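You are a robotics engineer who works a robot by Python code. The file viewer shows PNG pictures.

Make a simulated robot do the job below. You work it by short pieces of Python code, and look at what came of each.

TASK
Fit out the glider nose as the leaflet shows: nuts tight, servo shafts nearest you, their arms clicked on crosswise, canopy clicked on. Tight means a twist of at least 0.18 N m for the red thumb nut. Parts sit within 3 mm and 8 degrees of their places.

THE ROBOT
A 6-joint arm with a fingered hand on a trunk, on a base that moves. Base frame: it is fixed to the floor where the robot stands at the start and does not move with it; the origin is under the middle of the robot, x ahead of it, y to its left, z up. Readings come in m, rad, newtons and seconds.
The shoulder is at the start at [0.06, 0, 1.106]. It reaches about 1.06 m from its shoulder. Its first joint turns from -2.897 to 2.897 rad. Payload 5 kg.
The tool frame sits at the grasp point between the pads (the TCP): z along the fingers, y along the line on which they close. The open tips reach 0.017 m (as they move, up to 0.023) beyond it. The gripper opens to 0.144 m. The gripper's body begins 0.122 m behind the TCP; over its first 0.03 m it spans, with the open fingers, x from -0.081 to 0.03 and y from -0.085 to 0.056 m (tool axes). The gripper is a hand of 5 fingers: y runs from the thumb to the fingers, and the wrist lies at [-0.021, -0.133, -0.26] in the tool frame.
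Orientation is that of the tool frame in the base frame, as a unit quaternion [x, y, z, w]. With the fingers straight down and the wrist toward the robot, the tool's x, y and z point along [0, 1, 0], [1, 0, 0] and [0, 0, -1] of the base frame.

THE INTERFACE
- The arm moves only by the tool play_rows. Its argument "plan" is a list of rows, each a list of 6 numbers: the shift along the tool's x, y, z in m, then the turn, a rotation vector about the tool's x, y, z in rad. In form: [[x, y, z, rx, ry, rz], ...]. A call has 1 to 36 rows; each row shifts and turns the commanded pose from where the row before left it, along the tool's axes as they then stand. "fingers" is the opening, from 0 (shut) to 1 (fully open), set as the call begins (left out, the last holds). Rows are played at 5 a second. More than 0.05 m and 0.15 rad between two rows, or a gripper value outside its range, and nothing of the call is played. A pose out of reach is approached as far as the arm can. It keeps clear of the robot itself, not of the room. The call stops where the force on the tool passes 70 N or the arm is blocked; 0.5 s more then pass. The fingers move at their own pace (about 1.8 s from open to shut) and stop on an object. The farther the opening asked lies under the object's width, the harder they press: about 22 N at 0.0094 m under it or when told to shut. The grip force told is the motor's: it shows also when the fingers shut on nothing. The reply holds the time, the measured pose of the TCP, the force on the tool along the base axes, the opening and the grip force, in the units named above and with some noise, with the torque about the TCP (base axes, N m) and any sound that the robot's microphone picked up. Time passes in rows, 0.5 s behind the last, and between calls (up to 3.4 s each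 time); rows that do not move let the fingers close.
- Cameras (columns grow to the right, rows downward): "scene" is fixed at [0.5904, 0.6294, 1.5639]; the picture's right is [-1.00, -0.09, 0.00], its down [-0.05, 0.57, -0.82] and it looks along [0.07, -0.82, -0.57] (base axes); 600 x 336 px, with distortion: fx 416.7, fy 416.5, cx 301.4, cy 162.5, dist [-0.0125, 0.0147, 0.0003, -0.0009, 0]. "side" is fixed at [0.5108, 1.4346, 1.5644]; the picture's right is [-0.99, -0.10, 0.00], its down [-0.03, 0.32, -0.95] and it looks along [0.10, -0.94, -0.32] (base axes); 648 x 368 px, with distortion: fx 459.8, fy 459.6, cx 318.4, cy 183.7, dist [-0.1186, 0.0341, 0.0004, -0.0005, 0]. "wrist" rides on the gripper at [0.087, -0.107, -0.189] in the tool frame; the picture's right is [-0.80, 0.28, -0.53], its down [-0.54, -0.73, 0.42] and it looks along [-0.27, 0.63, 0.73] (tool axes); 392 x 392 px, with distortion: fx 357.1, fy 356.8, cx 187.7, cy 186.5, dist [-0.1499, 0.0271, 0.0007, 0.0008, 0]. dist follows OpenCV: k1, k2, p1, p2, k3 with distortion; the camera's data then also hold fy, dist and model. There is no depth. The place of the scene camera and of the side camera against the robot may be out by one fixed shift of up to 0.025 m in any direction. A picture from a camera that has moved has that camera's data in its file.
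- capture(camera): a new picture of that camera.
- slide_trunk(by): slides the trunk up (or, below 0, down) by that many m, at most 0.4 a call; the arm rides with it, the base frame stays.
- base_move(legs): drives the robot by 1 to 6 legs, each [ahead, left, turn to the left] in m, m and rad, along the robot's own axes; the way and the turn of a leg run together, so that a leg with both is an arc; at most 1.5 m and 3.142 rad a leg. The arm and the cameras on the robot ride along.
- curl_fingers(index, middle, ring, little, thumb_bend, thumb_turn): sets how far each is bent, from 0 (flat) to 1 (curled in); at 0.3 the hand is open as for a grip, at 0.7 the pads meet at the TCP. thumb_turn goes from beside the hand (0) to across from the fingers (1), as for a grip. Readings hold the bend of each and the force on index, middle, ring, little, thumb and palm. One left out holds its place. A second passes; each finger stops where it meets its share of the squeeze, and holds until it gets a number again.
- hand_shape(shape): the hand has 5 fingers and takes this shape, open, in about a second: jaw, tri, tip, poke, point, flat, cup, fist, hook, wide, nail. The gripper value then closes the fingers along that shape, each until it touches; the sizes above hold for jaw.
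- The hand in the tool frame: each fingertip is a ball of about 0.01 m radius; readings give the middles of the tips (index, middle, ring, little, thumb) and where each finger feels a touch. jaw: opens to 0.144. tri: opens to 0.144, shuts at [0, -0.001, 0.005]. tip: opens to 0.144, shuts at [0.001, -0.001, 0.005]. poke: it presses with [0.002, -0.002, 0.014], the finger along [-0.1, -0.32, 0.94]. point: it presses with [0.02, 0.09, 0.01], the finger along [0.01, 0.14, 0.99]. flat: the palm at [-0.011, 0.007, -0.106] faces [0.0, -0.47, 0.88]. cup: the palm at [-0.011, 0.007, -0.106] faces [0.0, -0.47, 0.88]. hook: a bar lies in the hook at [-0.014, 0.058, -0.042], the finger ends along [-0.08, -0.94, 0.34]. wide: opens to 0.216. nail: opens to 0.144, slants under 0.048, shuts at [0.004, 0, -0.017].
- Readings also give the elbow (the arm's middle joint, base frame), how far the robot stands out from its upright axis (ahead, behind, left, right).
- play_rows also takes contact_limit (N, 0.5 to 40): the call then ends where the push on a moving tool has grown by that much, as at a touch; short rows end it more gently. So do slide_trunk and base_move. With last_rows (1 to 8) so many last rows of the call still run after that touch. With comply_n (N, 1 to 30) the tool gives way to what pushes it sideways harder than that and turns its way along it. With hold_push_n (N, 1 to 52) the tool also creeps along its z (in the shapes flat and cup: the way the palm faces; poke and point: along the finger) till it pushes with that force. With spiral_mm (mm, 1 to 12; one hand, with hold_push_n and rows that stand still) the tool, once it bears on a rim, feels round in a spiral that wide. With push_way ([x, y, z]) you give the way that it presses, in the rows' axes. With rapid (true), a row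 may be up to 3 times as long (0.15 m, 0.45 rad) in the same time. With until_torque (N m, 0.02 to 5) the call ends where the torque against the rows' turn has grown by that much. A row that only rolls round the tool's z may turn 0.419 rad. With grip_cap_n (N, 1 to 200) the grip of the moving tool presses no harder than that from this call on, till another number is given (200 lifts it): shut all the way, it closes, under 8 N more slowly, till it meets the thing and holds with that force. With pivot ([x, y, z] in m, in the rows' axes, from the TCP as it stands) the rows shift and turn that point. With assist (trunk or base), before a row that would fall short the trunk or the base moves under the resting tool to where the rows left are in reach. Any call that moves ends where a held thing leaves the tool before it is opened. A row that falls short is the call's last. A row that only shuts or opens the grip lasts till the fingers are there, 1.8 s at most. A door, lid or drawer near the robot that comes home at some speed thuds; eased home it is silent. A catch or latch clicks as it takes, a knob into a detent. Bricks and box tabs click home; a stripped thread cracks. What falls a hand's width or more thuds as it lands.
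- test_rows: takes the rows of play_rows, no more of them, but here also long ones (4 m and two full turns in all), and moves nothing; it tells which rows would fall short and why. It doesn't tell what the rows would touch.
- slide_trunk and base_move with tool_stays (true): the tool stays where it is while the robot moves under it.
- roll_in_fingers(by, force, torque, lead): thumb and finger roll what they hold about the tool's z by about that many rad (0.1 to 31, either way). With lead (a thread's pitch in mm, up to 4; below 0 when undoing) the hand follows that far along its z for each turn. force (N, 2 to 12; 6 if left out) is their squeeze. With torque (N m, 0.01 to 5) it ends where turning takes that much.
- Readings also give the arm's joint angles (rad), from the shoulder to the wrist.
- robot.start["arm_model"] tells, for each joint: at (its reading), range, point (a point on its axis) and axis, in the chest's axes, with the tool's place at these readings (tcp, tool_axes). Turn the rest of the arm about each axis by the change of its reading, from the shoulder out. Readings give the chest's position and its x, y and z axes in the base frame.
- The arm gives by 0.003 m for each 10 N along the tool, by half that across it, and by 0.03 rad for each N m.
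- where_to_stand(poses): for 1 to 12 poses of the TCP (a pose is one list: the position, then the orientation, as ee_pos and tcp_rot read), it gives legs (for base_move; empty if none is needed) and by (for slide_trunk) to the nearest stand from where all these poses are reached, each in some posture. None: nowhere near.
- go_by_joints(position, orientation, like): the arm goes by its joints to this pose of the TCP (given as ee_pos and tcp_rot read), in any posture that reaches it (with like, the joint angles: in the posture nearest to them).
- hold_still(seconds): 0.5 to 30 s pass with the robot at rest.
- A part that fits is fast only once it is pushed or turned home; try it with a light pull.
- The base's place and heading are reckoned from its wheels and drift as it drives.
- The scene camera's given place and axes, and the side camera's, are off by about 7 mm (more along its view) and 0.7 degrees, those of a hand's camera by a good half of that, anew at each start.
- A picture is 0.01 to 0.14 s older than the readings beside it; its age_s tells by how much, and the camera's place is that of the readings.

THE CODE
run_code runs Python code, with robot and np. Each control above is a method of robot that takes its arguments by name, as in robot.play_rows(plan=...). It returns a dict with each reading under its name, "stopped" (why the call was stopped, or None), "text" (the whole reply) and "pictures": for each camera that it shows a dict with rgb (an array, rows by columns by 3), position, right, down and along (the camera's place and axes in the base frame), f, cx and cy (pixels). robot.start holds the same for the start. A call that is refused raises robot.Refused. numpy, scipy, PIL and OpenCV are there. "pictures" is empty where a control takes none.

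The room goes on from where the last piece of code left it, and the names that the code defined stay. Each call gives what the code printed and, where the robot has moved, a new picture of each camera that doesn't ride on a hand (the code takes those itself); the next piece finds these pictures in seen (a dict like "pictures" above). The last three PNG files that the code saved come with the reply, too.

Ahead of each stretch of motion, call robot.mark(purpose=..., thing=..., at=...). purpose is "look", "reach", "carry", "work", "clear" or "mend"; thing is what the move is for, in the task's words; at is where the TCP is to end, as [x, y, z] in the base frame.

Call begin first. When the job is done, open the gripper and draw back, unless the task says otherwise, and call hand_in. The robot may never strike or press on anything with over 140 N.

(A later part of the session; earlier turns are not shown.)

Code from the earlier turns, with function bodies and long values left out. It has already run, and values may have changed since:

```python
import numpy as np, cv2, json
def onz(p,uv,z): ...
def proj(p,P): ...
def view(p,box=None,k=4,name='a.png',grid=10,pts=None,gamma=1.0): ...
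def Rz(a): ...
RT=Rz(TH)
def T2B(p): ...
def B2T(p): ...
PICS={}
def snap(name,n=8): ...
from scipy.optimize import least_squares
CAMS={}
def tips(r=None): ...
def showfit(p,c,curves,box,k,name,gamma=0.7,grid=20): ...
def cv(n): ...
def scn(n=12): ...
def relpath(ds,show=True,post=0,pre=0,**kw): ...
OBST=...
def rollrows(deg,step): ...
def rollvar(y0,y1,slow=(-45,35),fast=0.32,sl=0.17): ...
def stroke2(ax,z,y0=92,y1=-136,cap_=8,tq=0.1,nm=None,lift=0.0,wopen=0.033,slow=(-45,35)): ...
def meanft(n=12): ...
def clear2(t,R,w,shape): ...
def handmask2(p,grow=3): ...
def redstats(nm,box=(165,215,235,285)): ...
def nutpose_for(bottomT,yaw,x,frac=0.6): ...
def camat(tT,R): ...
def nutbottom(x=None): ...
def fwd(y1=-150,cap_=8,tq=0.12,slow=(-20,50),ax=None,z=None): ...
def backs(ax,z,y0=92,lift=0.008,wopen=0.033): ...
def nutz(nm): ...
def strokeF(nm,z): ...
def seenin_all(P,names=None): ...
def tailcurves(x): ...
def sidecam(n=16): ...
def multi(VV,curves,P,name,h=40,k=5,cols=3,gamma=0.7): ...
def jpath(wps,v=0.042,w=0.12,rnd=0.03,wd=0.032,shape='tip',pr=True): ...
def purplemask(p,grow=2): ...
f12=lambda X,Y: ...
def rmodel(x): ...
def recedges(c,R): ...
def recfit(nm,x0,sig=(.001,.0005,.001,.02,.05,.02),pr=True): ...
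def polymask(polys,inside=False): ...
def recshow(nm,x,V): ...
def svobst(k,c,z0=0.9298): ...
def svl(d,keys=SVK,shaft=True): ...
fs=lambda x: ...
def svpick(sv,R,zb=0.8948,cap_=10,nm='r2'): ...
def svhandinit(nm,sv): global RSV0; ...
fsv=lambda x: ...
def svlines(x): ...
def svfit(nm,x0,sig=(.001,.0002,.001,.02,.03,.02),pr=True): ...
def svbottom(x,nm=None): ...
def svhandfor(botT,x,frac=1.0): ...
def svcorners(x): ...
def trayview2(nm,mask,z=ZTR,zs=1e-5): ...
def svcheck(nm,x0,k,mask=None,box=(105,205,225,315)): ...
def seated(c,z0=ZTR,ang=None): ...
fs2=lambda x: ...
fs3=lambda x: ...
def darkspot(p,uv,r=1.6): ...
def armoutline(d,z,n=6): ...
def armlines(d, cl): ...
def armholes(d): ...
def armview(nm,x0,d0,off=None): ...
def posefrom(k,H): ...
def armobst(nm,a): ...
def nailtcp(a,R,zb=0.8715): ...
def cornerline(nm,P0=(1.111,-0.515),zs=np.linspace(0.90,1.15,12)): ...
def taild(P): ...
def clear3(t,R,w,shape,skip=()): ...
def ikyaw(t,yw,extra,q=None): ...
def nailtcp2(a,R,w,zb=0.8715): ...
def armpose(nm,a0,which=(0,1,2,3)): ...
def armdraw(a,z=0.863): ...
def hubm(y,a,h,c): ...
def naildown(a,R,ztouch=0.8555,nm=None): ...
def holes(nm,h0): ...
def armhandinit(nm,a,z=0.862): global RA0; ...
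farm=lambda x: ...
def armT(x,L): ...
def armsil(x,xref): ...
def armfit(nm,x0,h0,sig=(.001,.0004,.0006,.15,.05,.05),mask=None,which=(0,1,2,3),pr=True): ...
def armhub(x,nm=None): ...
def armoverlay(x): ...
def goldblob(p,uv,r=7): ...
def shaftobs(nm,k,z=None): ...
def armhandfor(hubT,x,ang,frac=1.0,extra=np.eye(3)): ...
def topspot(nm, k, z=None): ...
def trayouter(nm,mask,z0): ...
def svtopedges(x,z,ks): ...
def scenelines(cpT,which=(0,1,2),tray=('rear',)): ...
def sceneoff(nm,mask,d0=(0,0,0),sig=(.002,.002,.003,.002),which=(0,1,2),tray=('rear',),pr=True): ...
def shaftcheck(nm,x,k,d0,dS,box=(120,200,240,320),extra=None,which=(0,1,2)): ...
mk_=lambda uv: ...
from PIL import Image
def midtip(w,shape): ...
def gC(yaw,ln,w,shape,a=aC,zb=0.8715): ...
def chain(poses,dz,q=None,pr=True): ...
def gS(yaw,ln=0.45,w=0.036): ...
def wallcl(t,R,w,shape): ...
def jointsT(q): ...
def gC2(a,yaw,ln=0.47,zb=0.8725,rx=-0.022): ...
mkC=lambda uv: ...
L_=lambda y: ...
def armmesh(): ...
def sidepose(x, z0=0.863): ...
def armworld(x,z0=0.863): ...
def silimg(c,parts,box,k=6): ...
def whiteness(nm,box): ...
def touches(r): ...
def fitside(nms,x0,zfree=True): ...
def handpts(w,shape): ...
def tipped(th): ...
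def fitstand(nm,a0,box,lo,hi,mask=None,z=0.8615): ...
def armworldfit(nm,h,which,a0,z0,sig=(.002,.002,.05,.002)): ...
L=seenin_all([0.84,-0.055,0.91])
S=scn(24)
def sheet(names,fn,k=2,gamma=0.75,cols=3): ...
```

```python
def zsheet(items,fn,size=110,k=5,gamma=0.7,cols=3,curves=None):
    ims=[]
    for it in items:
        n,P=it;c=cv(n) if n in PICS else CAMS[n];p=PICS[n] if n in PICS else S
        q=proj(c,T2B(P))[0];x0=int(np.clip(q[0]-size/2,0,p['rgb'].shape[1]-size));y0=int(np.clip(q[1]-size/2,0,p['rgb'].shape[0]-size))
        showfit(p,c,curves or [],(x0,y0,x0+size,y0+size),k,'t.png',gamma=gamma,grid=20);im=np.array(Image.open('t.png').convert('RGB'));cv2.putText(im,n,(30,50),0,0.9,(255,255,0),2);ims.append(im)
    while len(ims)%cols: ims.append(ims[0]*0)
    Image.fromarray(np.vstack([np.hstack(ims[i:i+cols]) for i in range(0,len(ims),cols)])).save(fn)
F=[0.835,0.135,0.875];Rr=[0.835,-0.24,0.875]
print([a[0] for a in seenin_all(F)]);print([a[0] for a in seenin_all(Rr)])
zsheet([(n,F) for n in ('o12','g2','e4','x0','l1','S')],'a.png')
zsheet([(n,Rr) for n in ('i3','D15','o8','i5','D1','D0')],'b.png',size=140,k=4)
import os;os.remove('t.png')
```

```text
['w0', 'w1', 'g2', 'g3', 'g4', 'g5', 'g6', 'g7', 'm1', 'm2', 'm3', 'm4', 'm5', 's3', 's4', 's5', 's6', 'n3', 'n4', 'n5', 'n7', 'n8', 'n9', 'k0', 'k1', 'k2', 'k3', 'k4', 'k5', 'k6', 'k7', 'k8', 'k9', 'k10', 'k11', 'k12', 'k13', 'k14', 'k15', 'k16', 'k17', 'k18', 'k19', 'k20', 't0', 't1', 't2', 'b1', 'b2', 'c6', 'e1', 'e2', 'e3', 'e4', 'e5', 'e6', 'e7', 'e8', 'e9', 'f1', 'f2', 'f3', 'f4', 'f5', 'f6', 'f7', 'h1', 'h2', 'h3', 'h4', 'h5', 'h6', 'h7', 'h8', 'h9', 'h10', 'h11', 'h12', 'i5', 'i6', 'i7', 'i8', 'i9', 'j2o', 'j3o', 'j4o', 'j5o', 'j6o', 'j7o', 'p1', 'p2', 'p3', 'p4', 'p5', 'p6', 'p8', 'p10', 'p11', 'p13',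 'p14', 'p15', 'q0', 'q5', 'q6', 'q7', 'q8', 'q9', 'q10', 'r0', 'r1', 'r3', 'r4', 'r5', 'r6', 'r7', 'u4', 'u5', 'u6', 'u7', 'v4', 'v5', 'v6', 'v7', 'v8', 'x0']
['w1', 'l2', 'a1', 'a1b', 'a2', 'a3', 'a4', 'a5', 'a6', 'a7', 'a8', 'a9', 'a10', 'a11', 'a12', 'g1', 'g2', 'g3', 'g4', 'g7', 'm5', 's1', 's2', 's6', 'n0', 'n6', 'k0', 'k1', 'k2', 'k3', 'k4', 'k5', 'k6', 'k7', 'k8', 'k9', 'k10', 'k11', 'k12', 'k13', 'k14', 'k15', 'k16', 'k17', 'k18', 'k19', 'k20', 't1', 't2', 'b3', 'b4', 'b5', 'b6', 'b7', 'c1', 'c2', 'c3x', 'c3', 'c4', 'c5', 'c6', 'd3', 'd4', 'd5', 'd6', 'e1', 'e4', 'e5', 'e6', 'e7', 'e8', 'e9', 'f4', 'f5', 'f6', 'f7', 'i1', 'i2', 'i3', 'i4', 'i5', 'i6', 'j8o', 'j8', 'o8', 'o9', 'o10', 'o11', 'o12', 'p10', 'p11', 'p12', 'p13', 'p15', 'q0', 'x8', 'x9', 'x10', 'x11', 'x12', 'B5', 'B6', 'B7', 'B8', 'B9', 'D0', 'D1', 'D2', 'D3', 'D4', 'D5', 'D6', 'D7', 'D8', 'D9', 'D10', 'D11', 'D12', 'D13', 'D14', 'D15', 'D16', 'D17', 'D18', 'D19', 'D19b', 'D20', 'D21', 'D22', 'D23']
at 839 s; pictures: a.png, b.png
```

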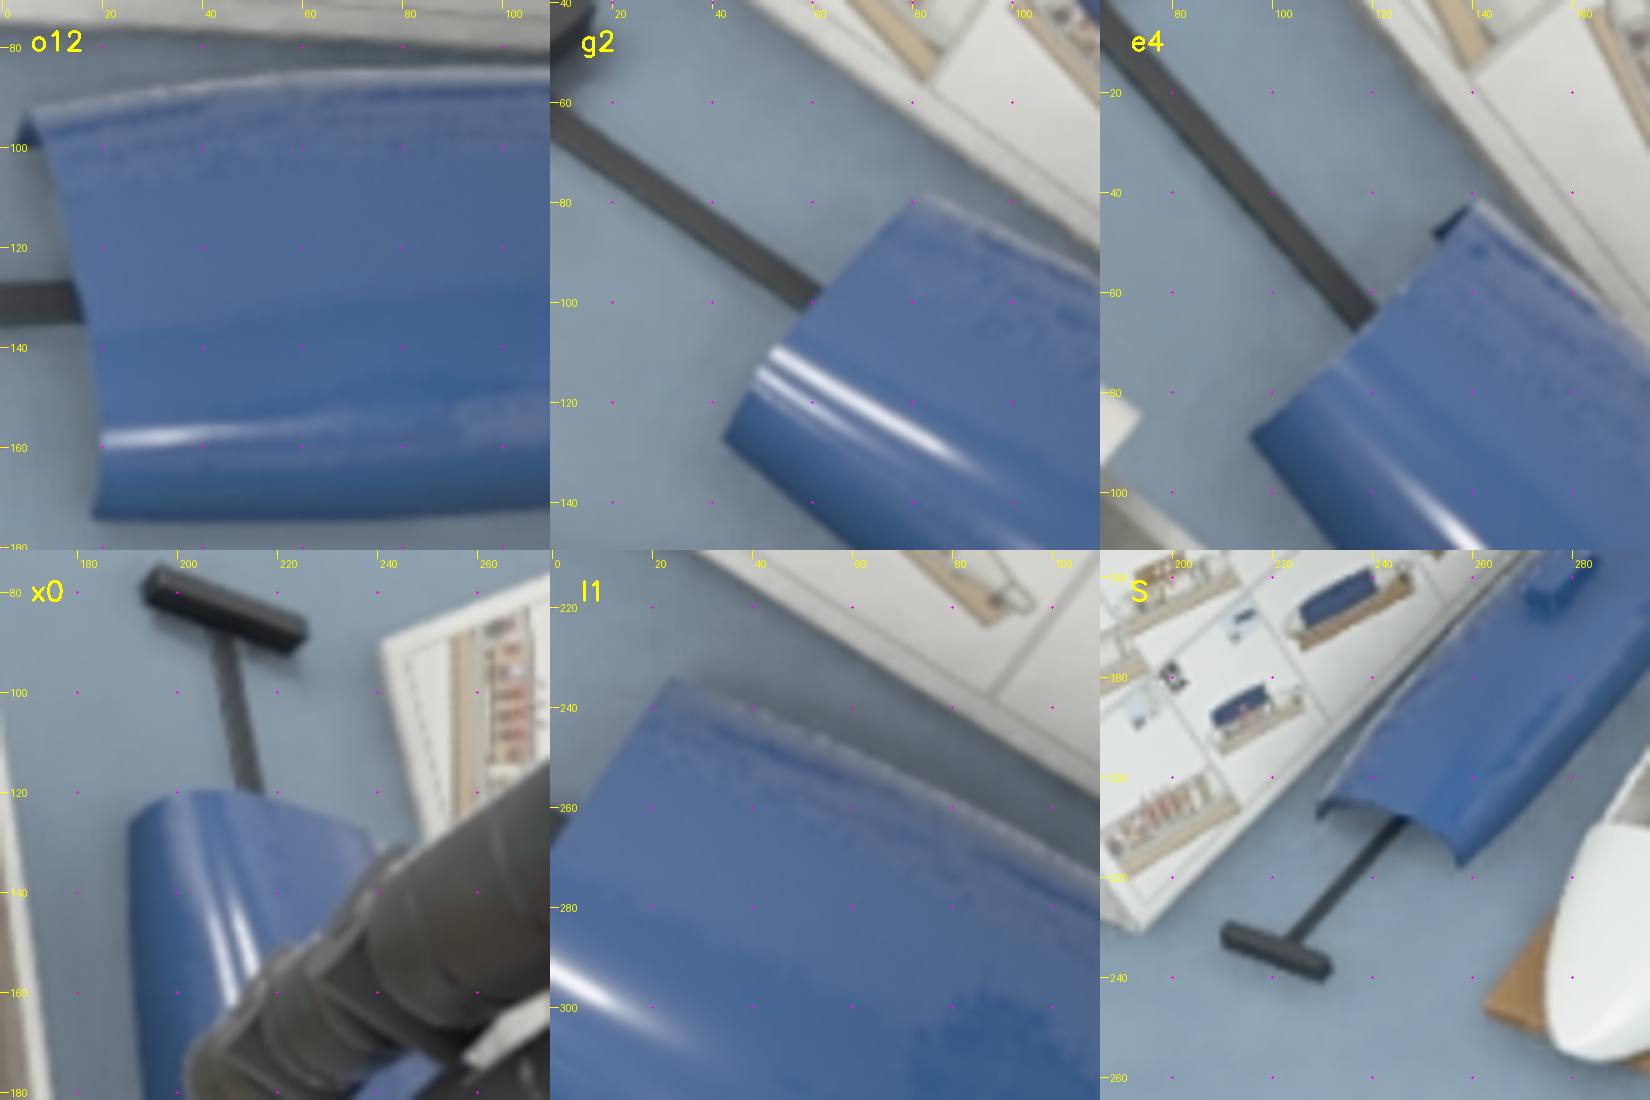

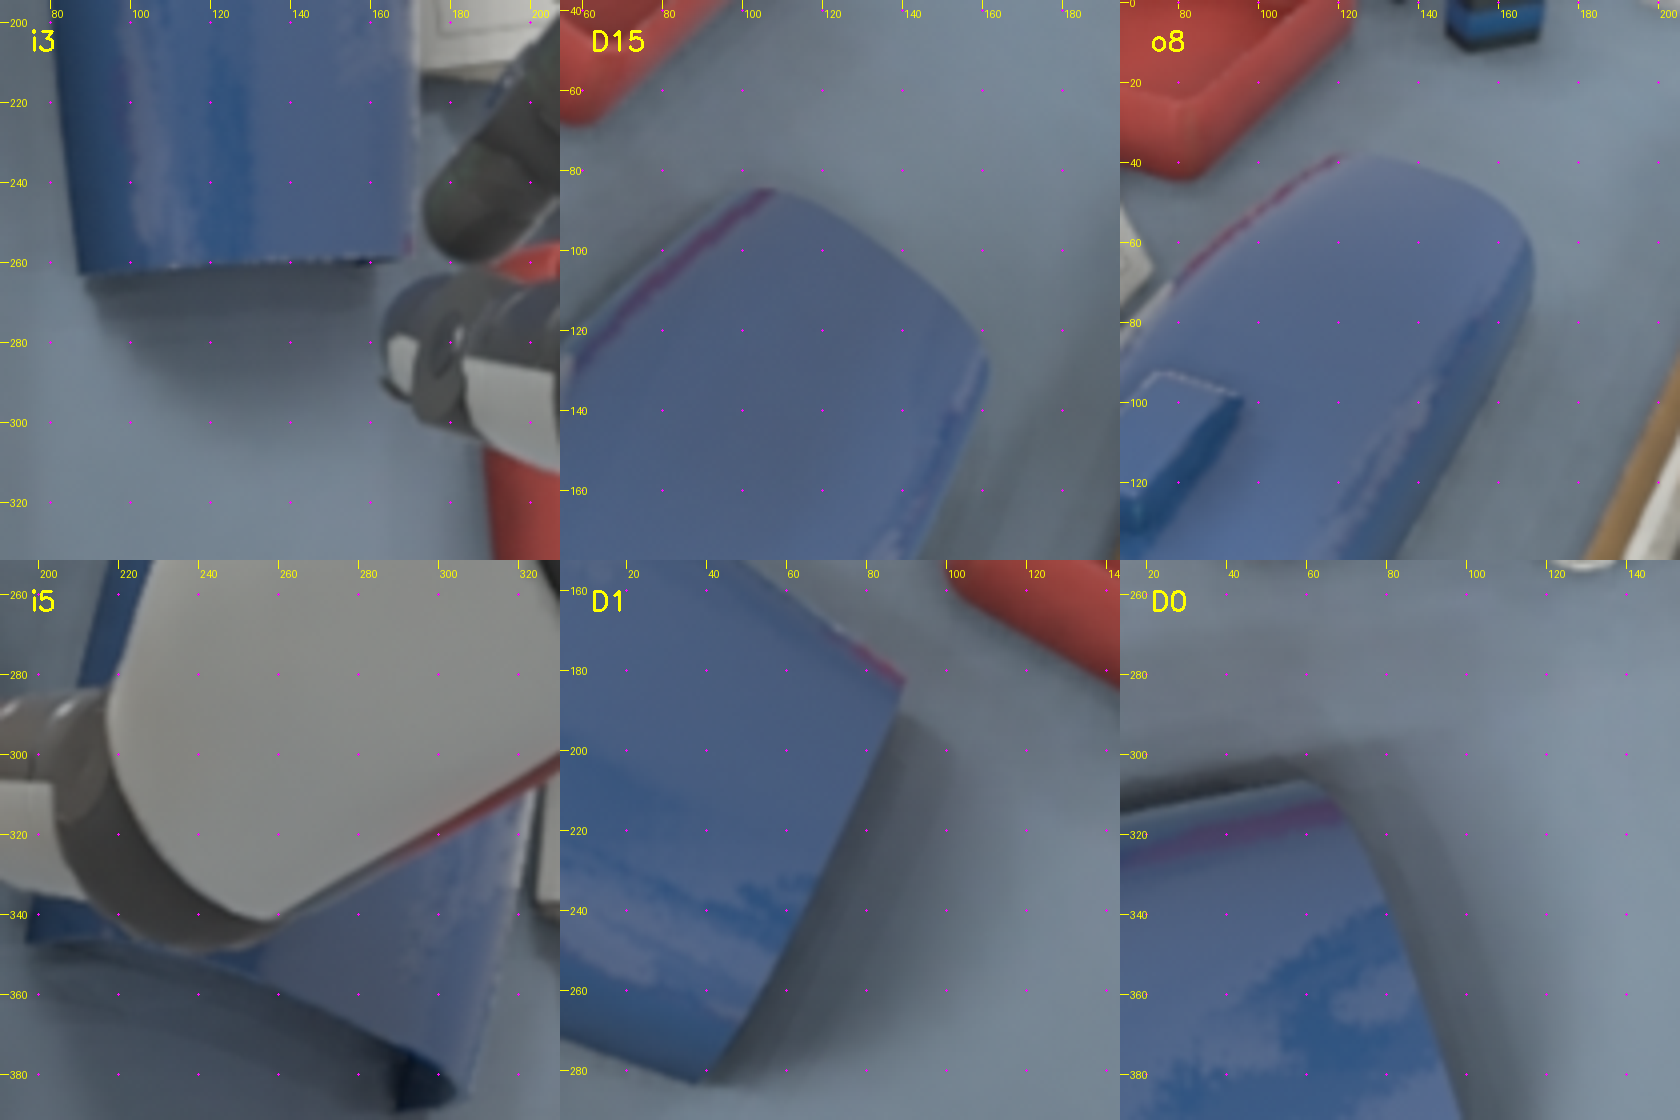

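```python
def cam_(n): return cv(n) if n in PICS else CAMS[n]
def triT(obs,x0):
    s=least_squares(lambda x:np.concatenate([(proj(cam_(n),T2B(x))[0]-q) for n,q in obs.items()]),x0,x_scale=.001);print(s.x,'res',np.abs(s.fun).max().round(2),'on table:',{n:B2T(onz(cam_(n),q,0.863))[:2].round(4).tolist() for n,q in obs.items()});return s.x
FN=triT({'o12':(18,174.3),'g2':(41.8,127.3),'e4':(95.3,88.8),'S':(257.5,218.2)},[0.8,0.13,0.865])
FF=triT({'o12':(3,99.5),'e4':(132,48.7),'S':(229.3,208.8)},[0.88,0.13,0.865])
RN=triT({'i3':(87,262.8),'i5':(197,347),'D1':(38,283)},[0.8,-0.24,0.865])
RF=triT({'i5':(289.5,389.5),'i3':(157,260.5)},[0.88,-0.24,0.865])
H_=[0.84,-0.055,0.915]
zsheet([(n,H_) for n in ('D15','o8','o12','b7','i3','l2')],'a.png',size=100,k=6)
print([a[0] for a in seenin_all([0.656,0.156,0.94])]);print([a[0] for a in seenin_all([0.656,-0.215,0.94])])
```

```text
[0.789  0.1326 0.8628] res 0.27 on table: {'o12': [0.7887, 0.1327], 'g2': [0.7887, 0.1323], 'e4': [0.7889, 0.1329], 'S': [0.7892, 0.1326]}
[0.8762 0.1309 0.8619] res 0.23 on table: {'o12': [0.8754, 0.131], 'e4': [0.8746, 0.1313], 'S': [0.8758, 0.132]}
[ 0.7848 -0.2348  0.8596] res 1.14 on table: {'i3': [0.782, -0.234], 'i5': [0.7834, -0.236], 'D1': [0.7835, -0.235]}
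[ 0.8789 -0.2351  0.8566] res 0.59 on table: {'i5': [0.873, -0.2373], 'i3': [0.8734, -0.2351]}
['w0', 'w1', 'g3', 'g4', 'g5', 'g6', 'g7', 'm1', 'm3', 'm4', 'm5', 's1', 's2', 's3', 's4', 's5', 's6', 'n3', 'n4', 'n5', 'n6', 'n7', 'n8', 'n9', 'k0', 'k1', 'k2', 'k3', 'k4', 'k5', 'k6', 'k7', 'k8', 'k9', 'k10', 'k11', 'k12', 'k13', 'k14', 'k15', 'k16', 'k17', 'k18', 'k19', 'k20', 't0', 't1', 't2', 'e1', 'e2', 'e3', 'e4', 'e5', 'e6', 'e7', 'e8', 'e9', 'f4', 'f5', 'f6', 'f7', 'h5', 'h6', 'h7', 'h8', 'h9', 'h10', 'h11', 'h12', 'i7', 'i8', 'i9', 'j2o', 'j3o', 'j4o', 'j5o', 'j6o', 'j7o', 'o11', 'o12', 'p1', 'p2', 'p3', 'p4', 'p5', 'p6', 'p7', 'p8', 'p9', 'p10', 'p11', 'p12', 'p13', 'p14', 'p15', 'q0', 'q5', 'q6', 'q7', 'q8', 'q9', 'q10', 'r0', 'r1', 'r2', 'r3', 'r4', 'r5', 'r6', 'r7', 'u4', 'u5', 'u6', 'u7', 'v4', 'v5', 'v6', 'v7', 'v8', 'x0']
['g1', 'g2', 's1', 's2', 'n6', 'b3', 'b4', 'b5', 'b6', 'b7', 'c1', 'c2', 'c3x', 'c3', 'c4', 'c5', 'c6', 'd3', 'd4', 'd5', 'd6', 'i5', 'i6', 'j1', 'j2o', 'j2', 'j3o', 'j3', 'j4o', 'j4', 'j5o', 'j5', 'j6', 'j7o', 'j7', 'j8o', 'j8', 'j9', 'j10', 'o8', 'o9', 'o10', 'o11', 'o12', 'p12', 'x1', 'x2', 'x3', 'x4', 'x5', 'x6', 'x7', 'x8', 'x9', 'x10', 'x11', 'x12', 'B0', 'B0b', 'B1', 'B2', 'B3', 'B4', 'B5', 'B6', 'B7', 'B8', 'B9', 'C6', 'C6b', 'D15', 'D16', 'D17', 'D18', 'D19', 'D19b', 'D20', 'D21', 'D22', 'D23']
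at 839 s; pictures: t.png, a.png
```

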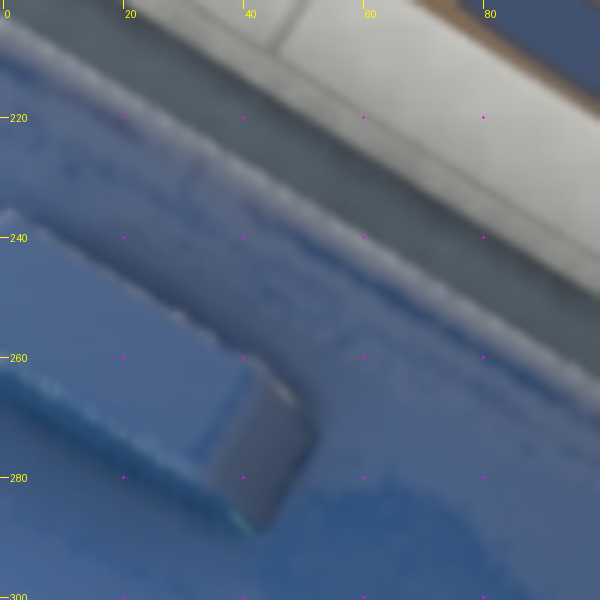

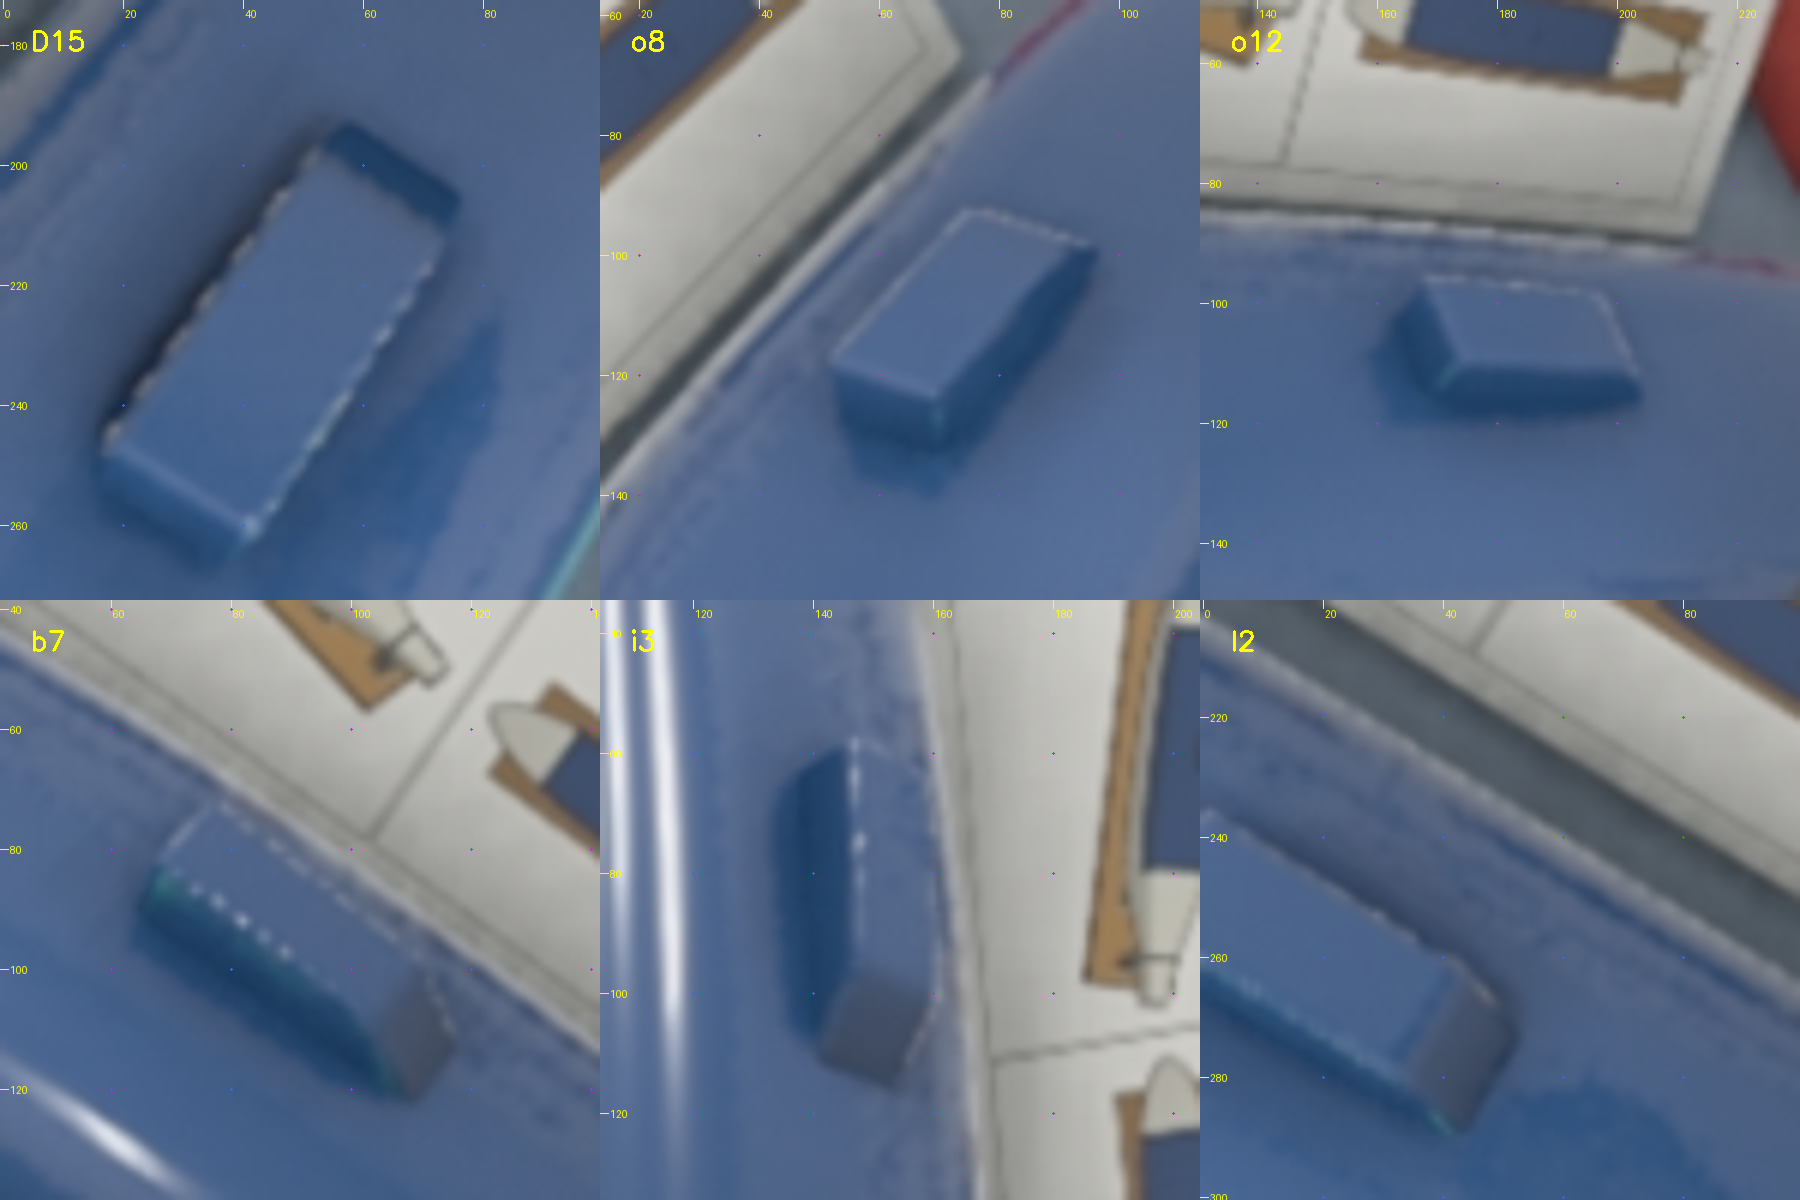

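```python
hFF=triT({'D15':(16.5,248),'o8':(52.5,117.5),'o12':(168.5,96),'b7':(77,72)},H_)
hNF=triT({'D15':(41.5,260.5),'o8':(69.5,123.5),'o12':(174,110),'b7':(68,83),'i3':(147,58)},H_)
hFR=triT({'D15':(53.5,197),'o8':(74.5,92),'o12':(197,98.5),'b7':(111,98),'i3':(160,100),'l2':(42,261)},H_)
hNR=triT({'D15':(74,212),'o8':(90.5,98.5),'o12':(201.5,111.5),'b7':(102,110),'i3':(148,97),'l2':(33,278)},H_)
bNR=triT({'D15':(76.5,206),'o12':(204.5,115.5),'b7':(108,122),'i3':(140.5,111),'l2':(42,289)},H_)
bNF=triT({'D15':(35,267),'o8':(69,133),'o12':(170,119),'b7':(64,90.5),'i3':(133,69)},H_)
zsheet([(n,[0.656,0.156,0.935]) for n in ('o12','x0','e4','S','i7','t2')],'a.png',size=150,k=4)
zsheet([(n,[0.656,-0.215,0.935]) for n in ('o8','C6','i5','S','c3','B9')],'b.png',size=190,k=3)
os.remove('t.png')
```

```text
[ 0.8404 -0.0316  0.9217] res 1.4 on table: {'D15': [0.8426, -0.0491], 'o8': [0.8777, -0.0849], 'o12': [0.8862, -0.0894], 'b7': [0.9014, -0.0194]}
[ 0.822  -0.0326  0.9212] res 0.74 on table: {'D15': [0.8197, -0.0511], 'o8': [0.8549, -0.0846], 'o12': [0.8626, -0.0887], 'b7': [0.877, -0.0206], 'i3': [0.8843, 0.0255]}
[ 0.8395 -0.076   0.9214] res 2.11 on table: {'D15': [0.8416, -0.107], 'o8': [0.8774, -0.138], 'o12': [0.8842, -0.142], 'b7': [0.8985, -0.0723], 'i3': [0.9026, -0.0307], 'l2': [0.8598, -0.0778]}
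[ 0.8219 -0.0764  0.9192] res 1.99 on table: {'D15': [0.8185, -0.1056], 'o8': [0.8536, -0.1357], 'o12': [0.8609, -0.1393], 'b7': [0.8725, -0.0723], 'i3': [0.8807, -0.0336], 'l2': [0.8394, -0.0787]}
[ 0.8216 -0.0881  0.9086] res 1.37 on table: {'D15': [0.8196, -0.1122], 'o12': [0.8539, -0.1417], 'b7': [0.8619, -0.0865], 'i3': [0.8658, -0.0575], 'l2': [0.834, -0.0923]}
[ 0.8229 -0.0334  0.9042] res 3.13 on table: {'D15': [0.8214, -0.0435], 'o8': [0.8479, -0.0706], 'o12': [0.8479, -0.0754], 'b7': [0.8633, -0.0231], 'i3': [0.8577, -0.0021]}
at 839 s; pictures: a.png, b.png
```

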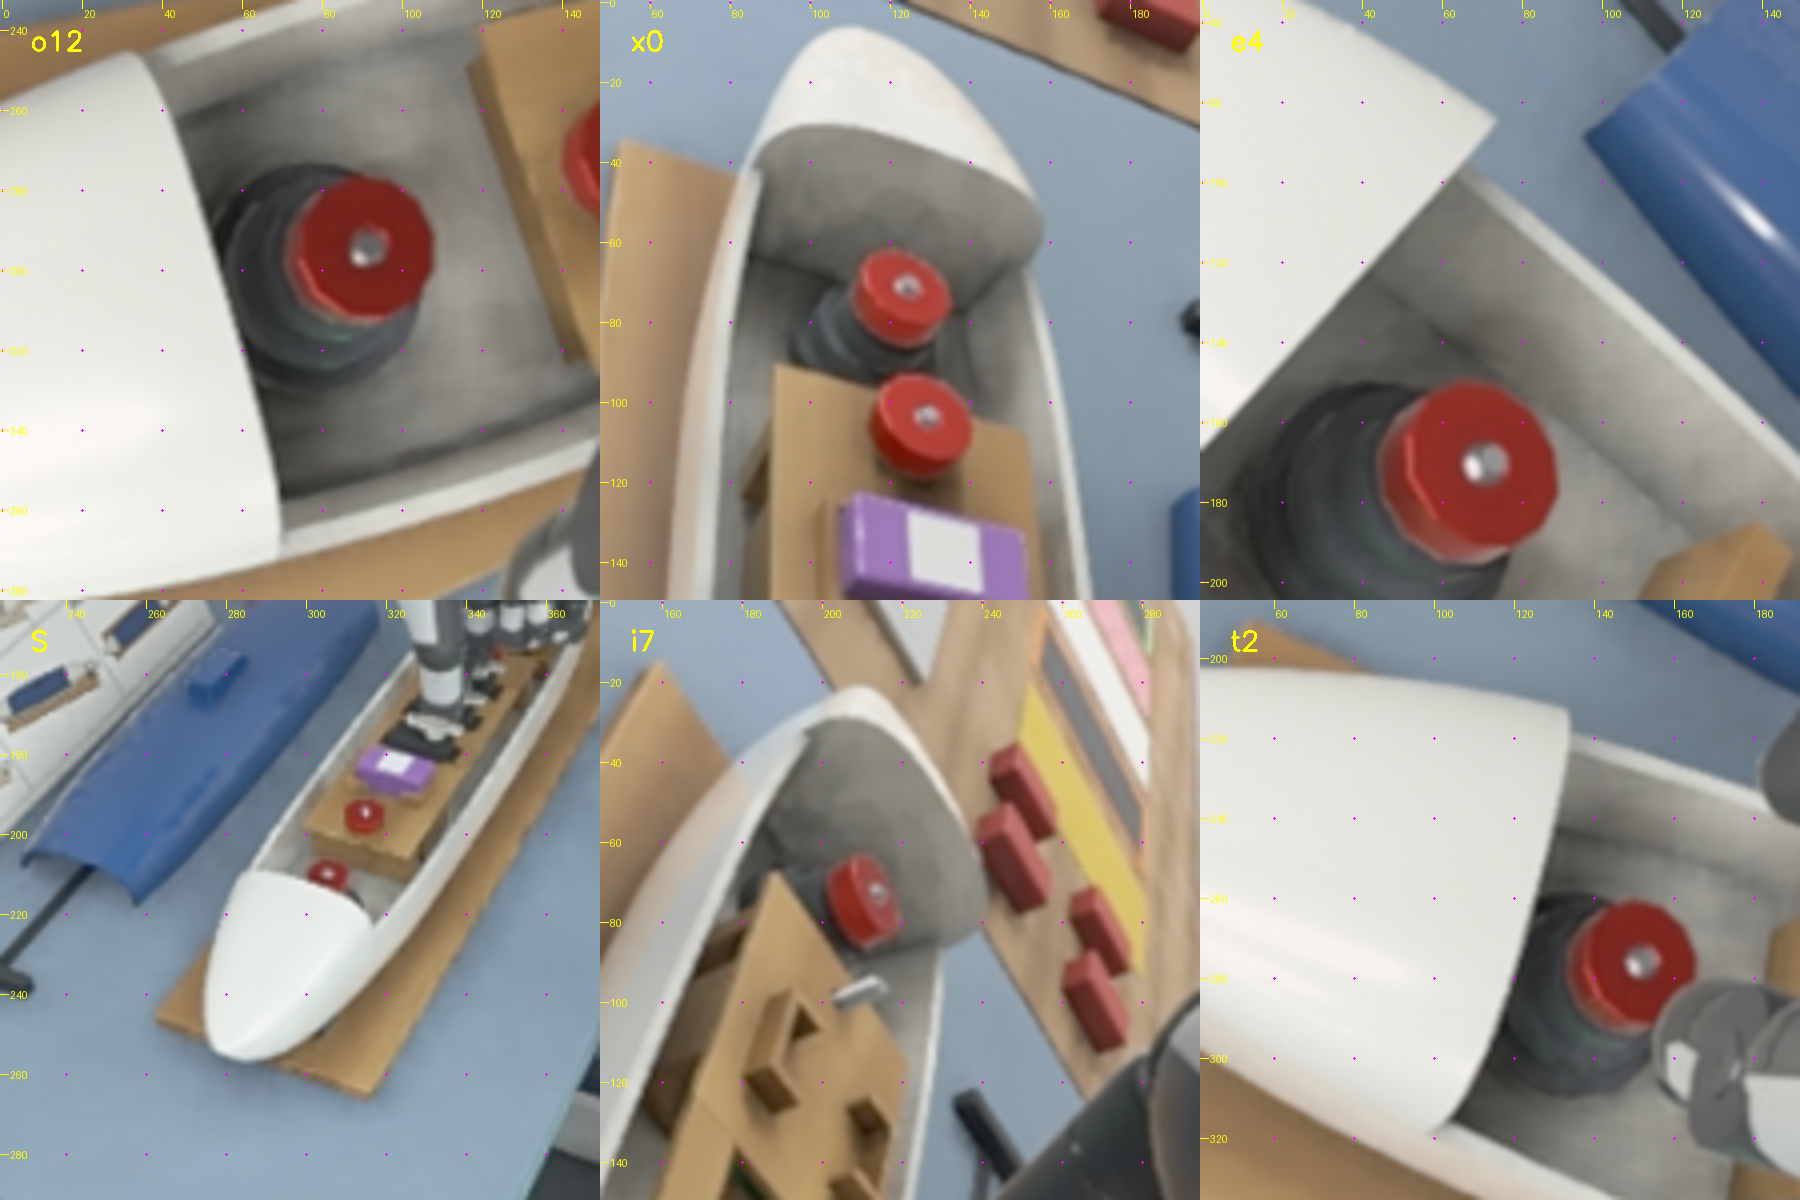

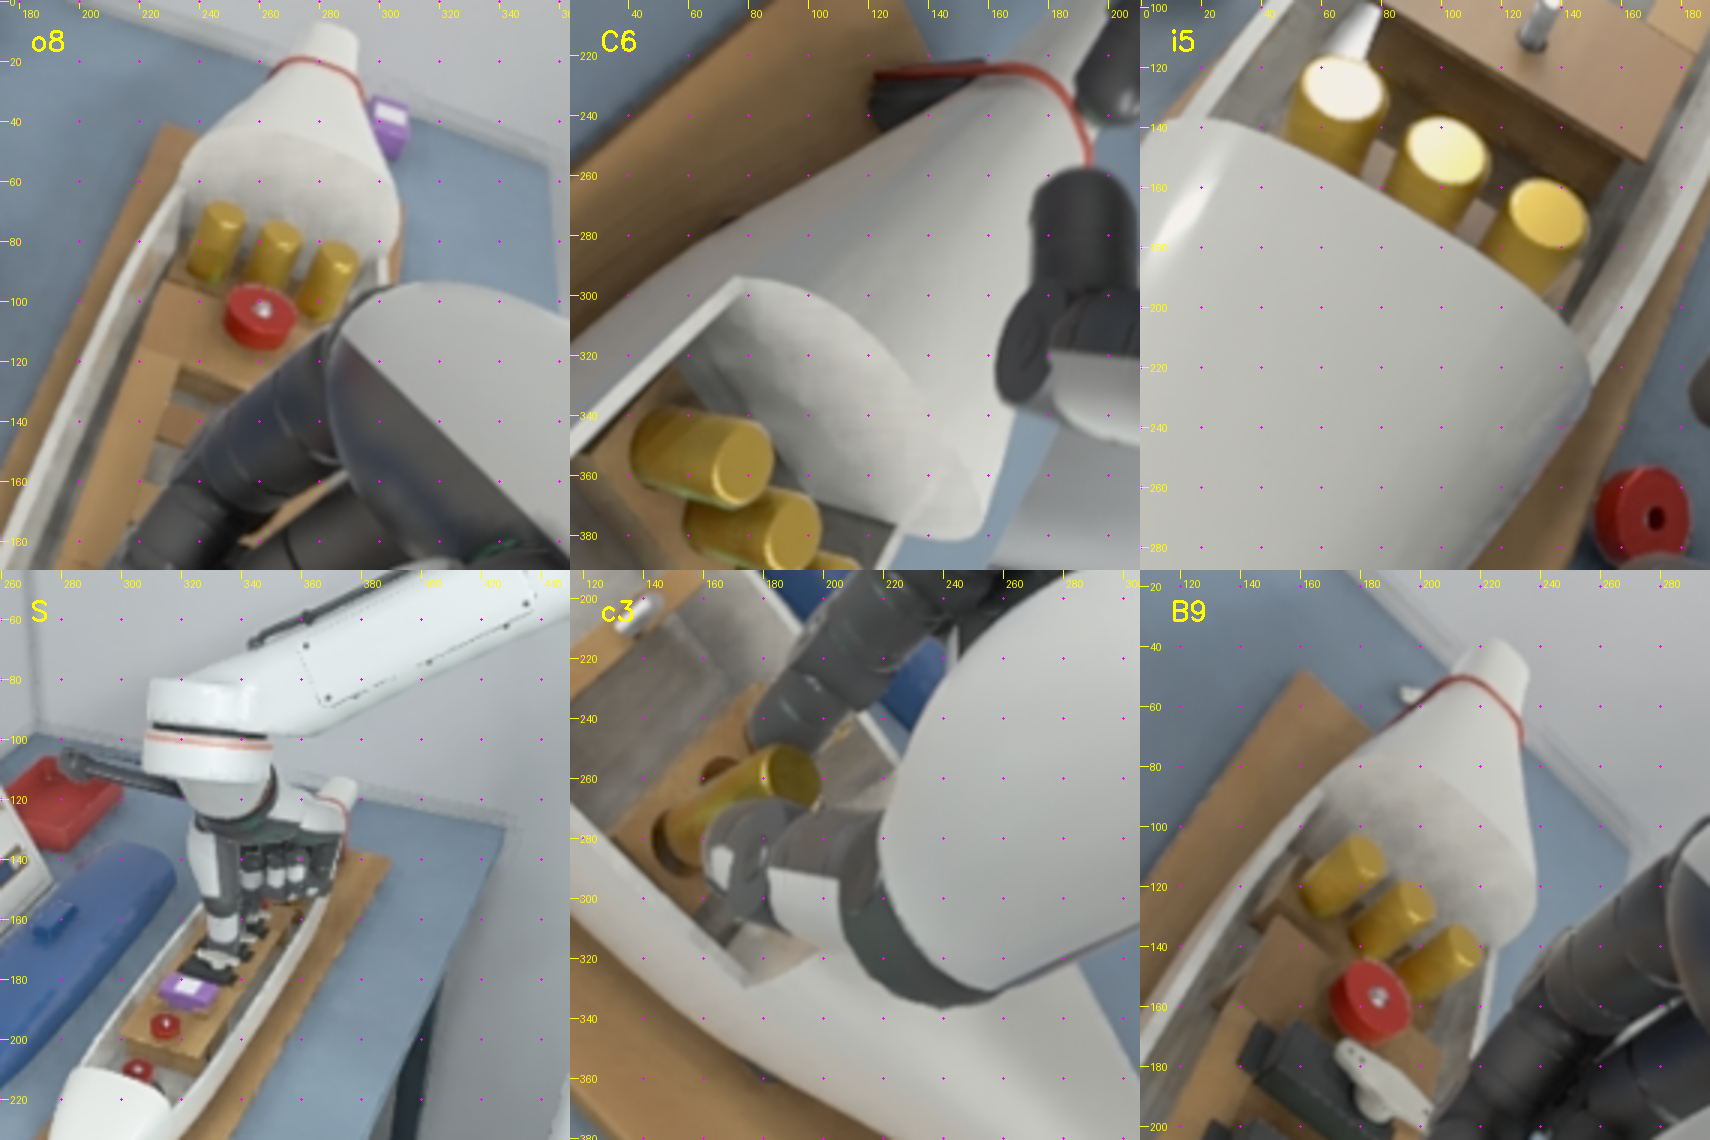

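```python
oFN=triT({'x0':(85,42),'i7':(195,32),'t2':(101,318),'o12':(69.5,371),'S':(316.5,222.5)},[0.612,0.156,0.93])
oFF=triT({'x0':(154,65),'i7':(230,86),'e4':(65,95),'t2':(133.5,219)},[0.70,0.156,0.93])
oRF=triT({'o8':(233,61),'C6':(76,293.5),'B9':(165,88)},[0.70,-0.215,0.93])
oRN=triT({'o8':(302.5,85),'C6':(131,379),'B9':(224,140),'c3':(174,329)},[0.612,-0.215,0.93])
```

```text
[0.6133 0.1539 0.9277] res 2.0 on table: {'x0': [0.6334, 0.231], 'i7': [0.6599, 0.3017], 't2': [0.6289, 0.1346], 'o12': [0.6072, 0.136], 'S': [0.6459, 0.0847]}
[0.6979 0.1533 0.929 ] res 3.5 on table: {'x0': [0.7396, 0.2312], 'i7': [0.7775, 0.3023], 'e4': [0.7564, 0.1493], 't2': [0.7372, 0.1283]}
[ 0.7015 -0.2154  0.9239] res 1.22 on table: {'o8': [0.7049, -0.3201], 'C6': [0.665, -0.2522], 'B9': [0.6877, -0.305]}
[ 0.6114 -0.2135  0.9252] res 1.69 on table: {'o8': [0.5901, -0.3202], 'C6': [0.5458, -0.2505], 'B9': [0.5729, -0.3068], 'c3': [0.6507, -0.236]}
at 839 s; pictures: none, as the robot has not moved
```

```python
from scipy.interpolate import CubicSpline
SK=np.array([0,0.2,0.4,0.6,0.8,1.0])
def arch(a,h,n,t): return np.c_[a*np.sign(np.cos(t))*np.abs(np.cos(t))**(2/n),h*np.abs(np.sin(t))**(2/n)]
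def archpts(a,h,n,N=40):
    t=np.linspace(0,np.pi,2000);P=arch(a,h,n,t);s=np.r_[0,np.cumsum(np.linalg.norm(np.diff(P,axis=0),axis=1))];ss=np.linspace(0.02,0.98,N)*s[-1]
    return np.c_[np.interp(ss,s,P[:,0]),np.interp(ss,s,P[:,1])]
def shell(pose_,sh):
    # pose: u,v,z,yaw,L ; shape: six half widths rear->front, hR,hF,n
    u,v,z,yw,L=pose_;a=CubicSpline(SK,sh[:6]);s=np.linspace(0.015,0.985,60);R=Rz(yw);o=np.array([u,v,z]);f=lambda P:(P@R.T+o)@RT.T
    AR=archpts(sh[0],sh[6],sh[8]);AF=archpts(sh[5],sh[7],sh[8])
    return dict(near=f(np.c_[-a(s),(s-.5)*L,0*s]),far=f(np.c_[a(s),(s-.5)*L,0*s]),rear=f(np.c_[AR[:,0],np.full(40,-L/2),AR[:,1]]),front=f(np.c_[AF[:,0],np.full(40,L/2),AF[:,1]]))
pC0=np.array([0.8302,-0.0518,0.862,-0.0106,0.3675]);pH0=np.array([0.656,-0.0305,0.9285,0.0,0.3685]);sh0=np.array([0.045,0.050,0.052,0.052,0.050,0.0433,0.029,0.025,2.6])
def drawboth(n,pC,pH,sh,off=np.zeros(3)): return [L_+T2B(off) for L_ in list(shell(pC,sh).values())+list(shell(pH,sh).values())]
def sheet2(names,fn,f,k=2,cols=3,gamma=0.7):
    ims=[]
    for n in names:
        p=PICS[n] if n in PICS else S;b=(0,0,392,392) if n in PICS else (205,105,401,301)
        showfit(p,cam_(n),f(n),b,k if n in PICS else 2*k,'t.png',gamma=gamma,grid=40);im=np.array(Image.open('t.png').convert('RGB'));cv2.putText(im,n,(30,50),0,0.9,(255,255,0),2);ims.append(im)
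    while len(ims)%cols: ims.append(ims[0]*0)
    Image.fromarray(np.vstack([np.hstack(ims[i:i+cols]) for i in range(0,len(ims),cols)])).save(fn);os.remove('t.png')
sheet2(['o12','o8','x0','i5'],'a.png',lambda n:drawboth(n,pC0,pH0,sh0),cols=2)
sheet2(['D15','c3','g2','i3'],'b.png',lambda n:drawboth(n,pC0,pH0,sh0),cols=2)
```

```text
at 839 s; pictures: a.png, b.png
```

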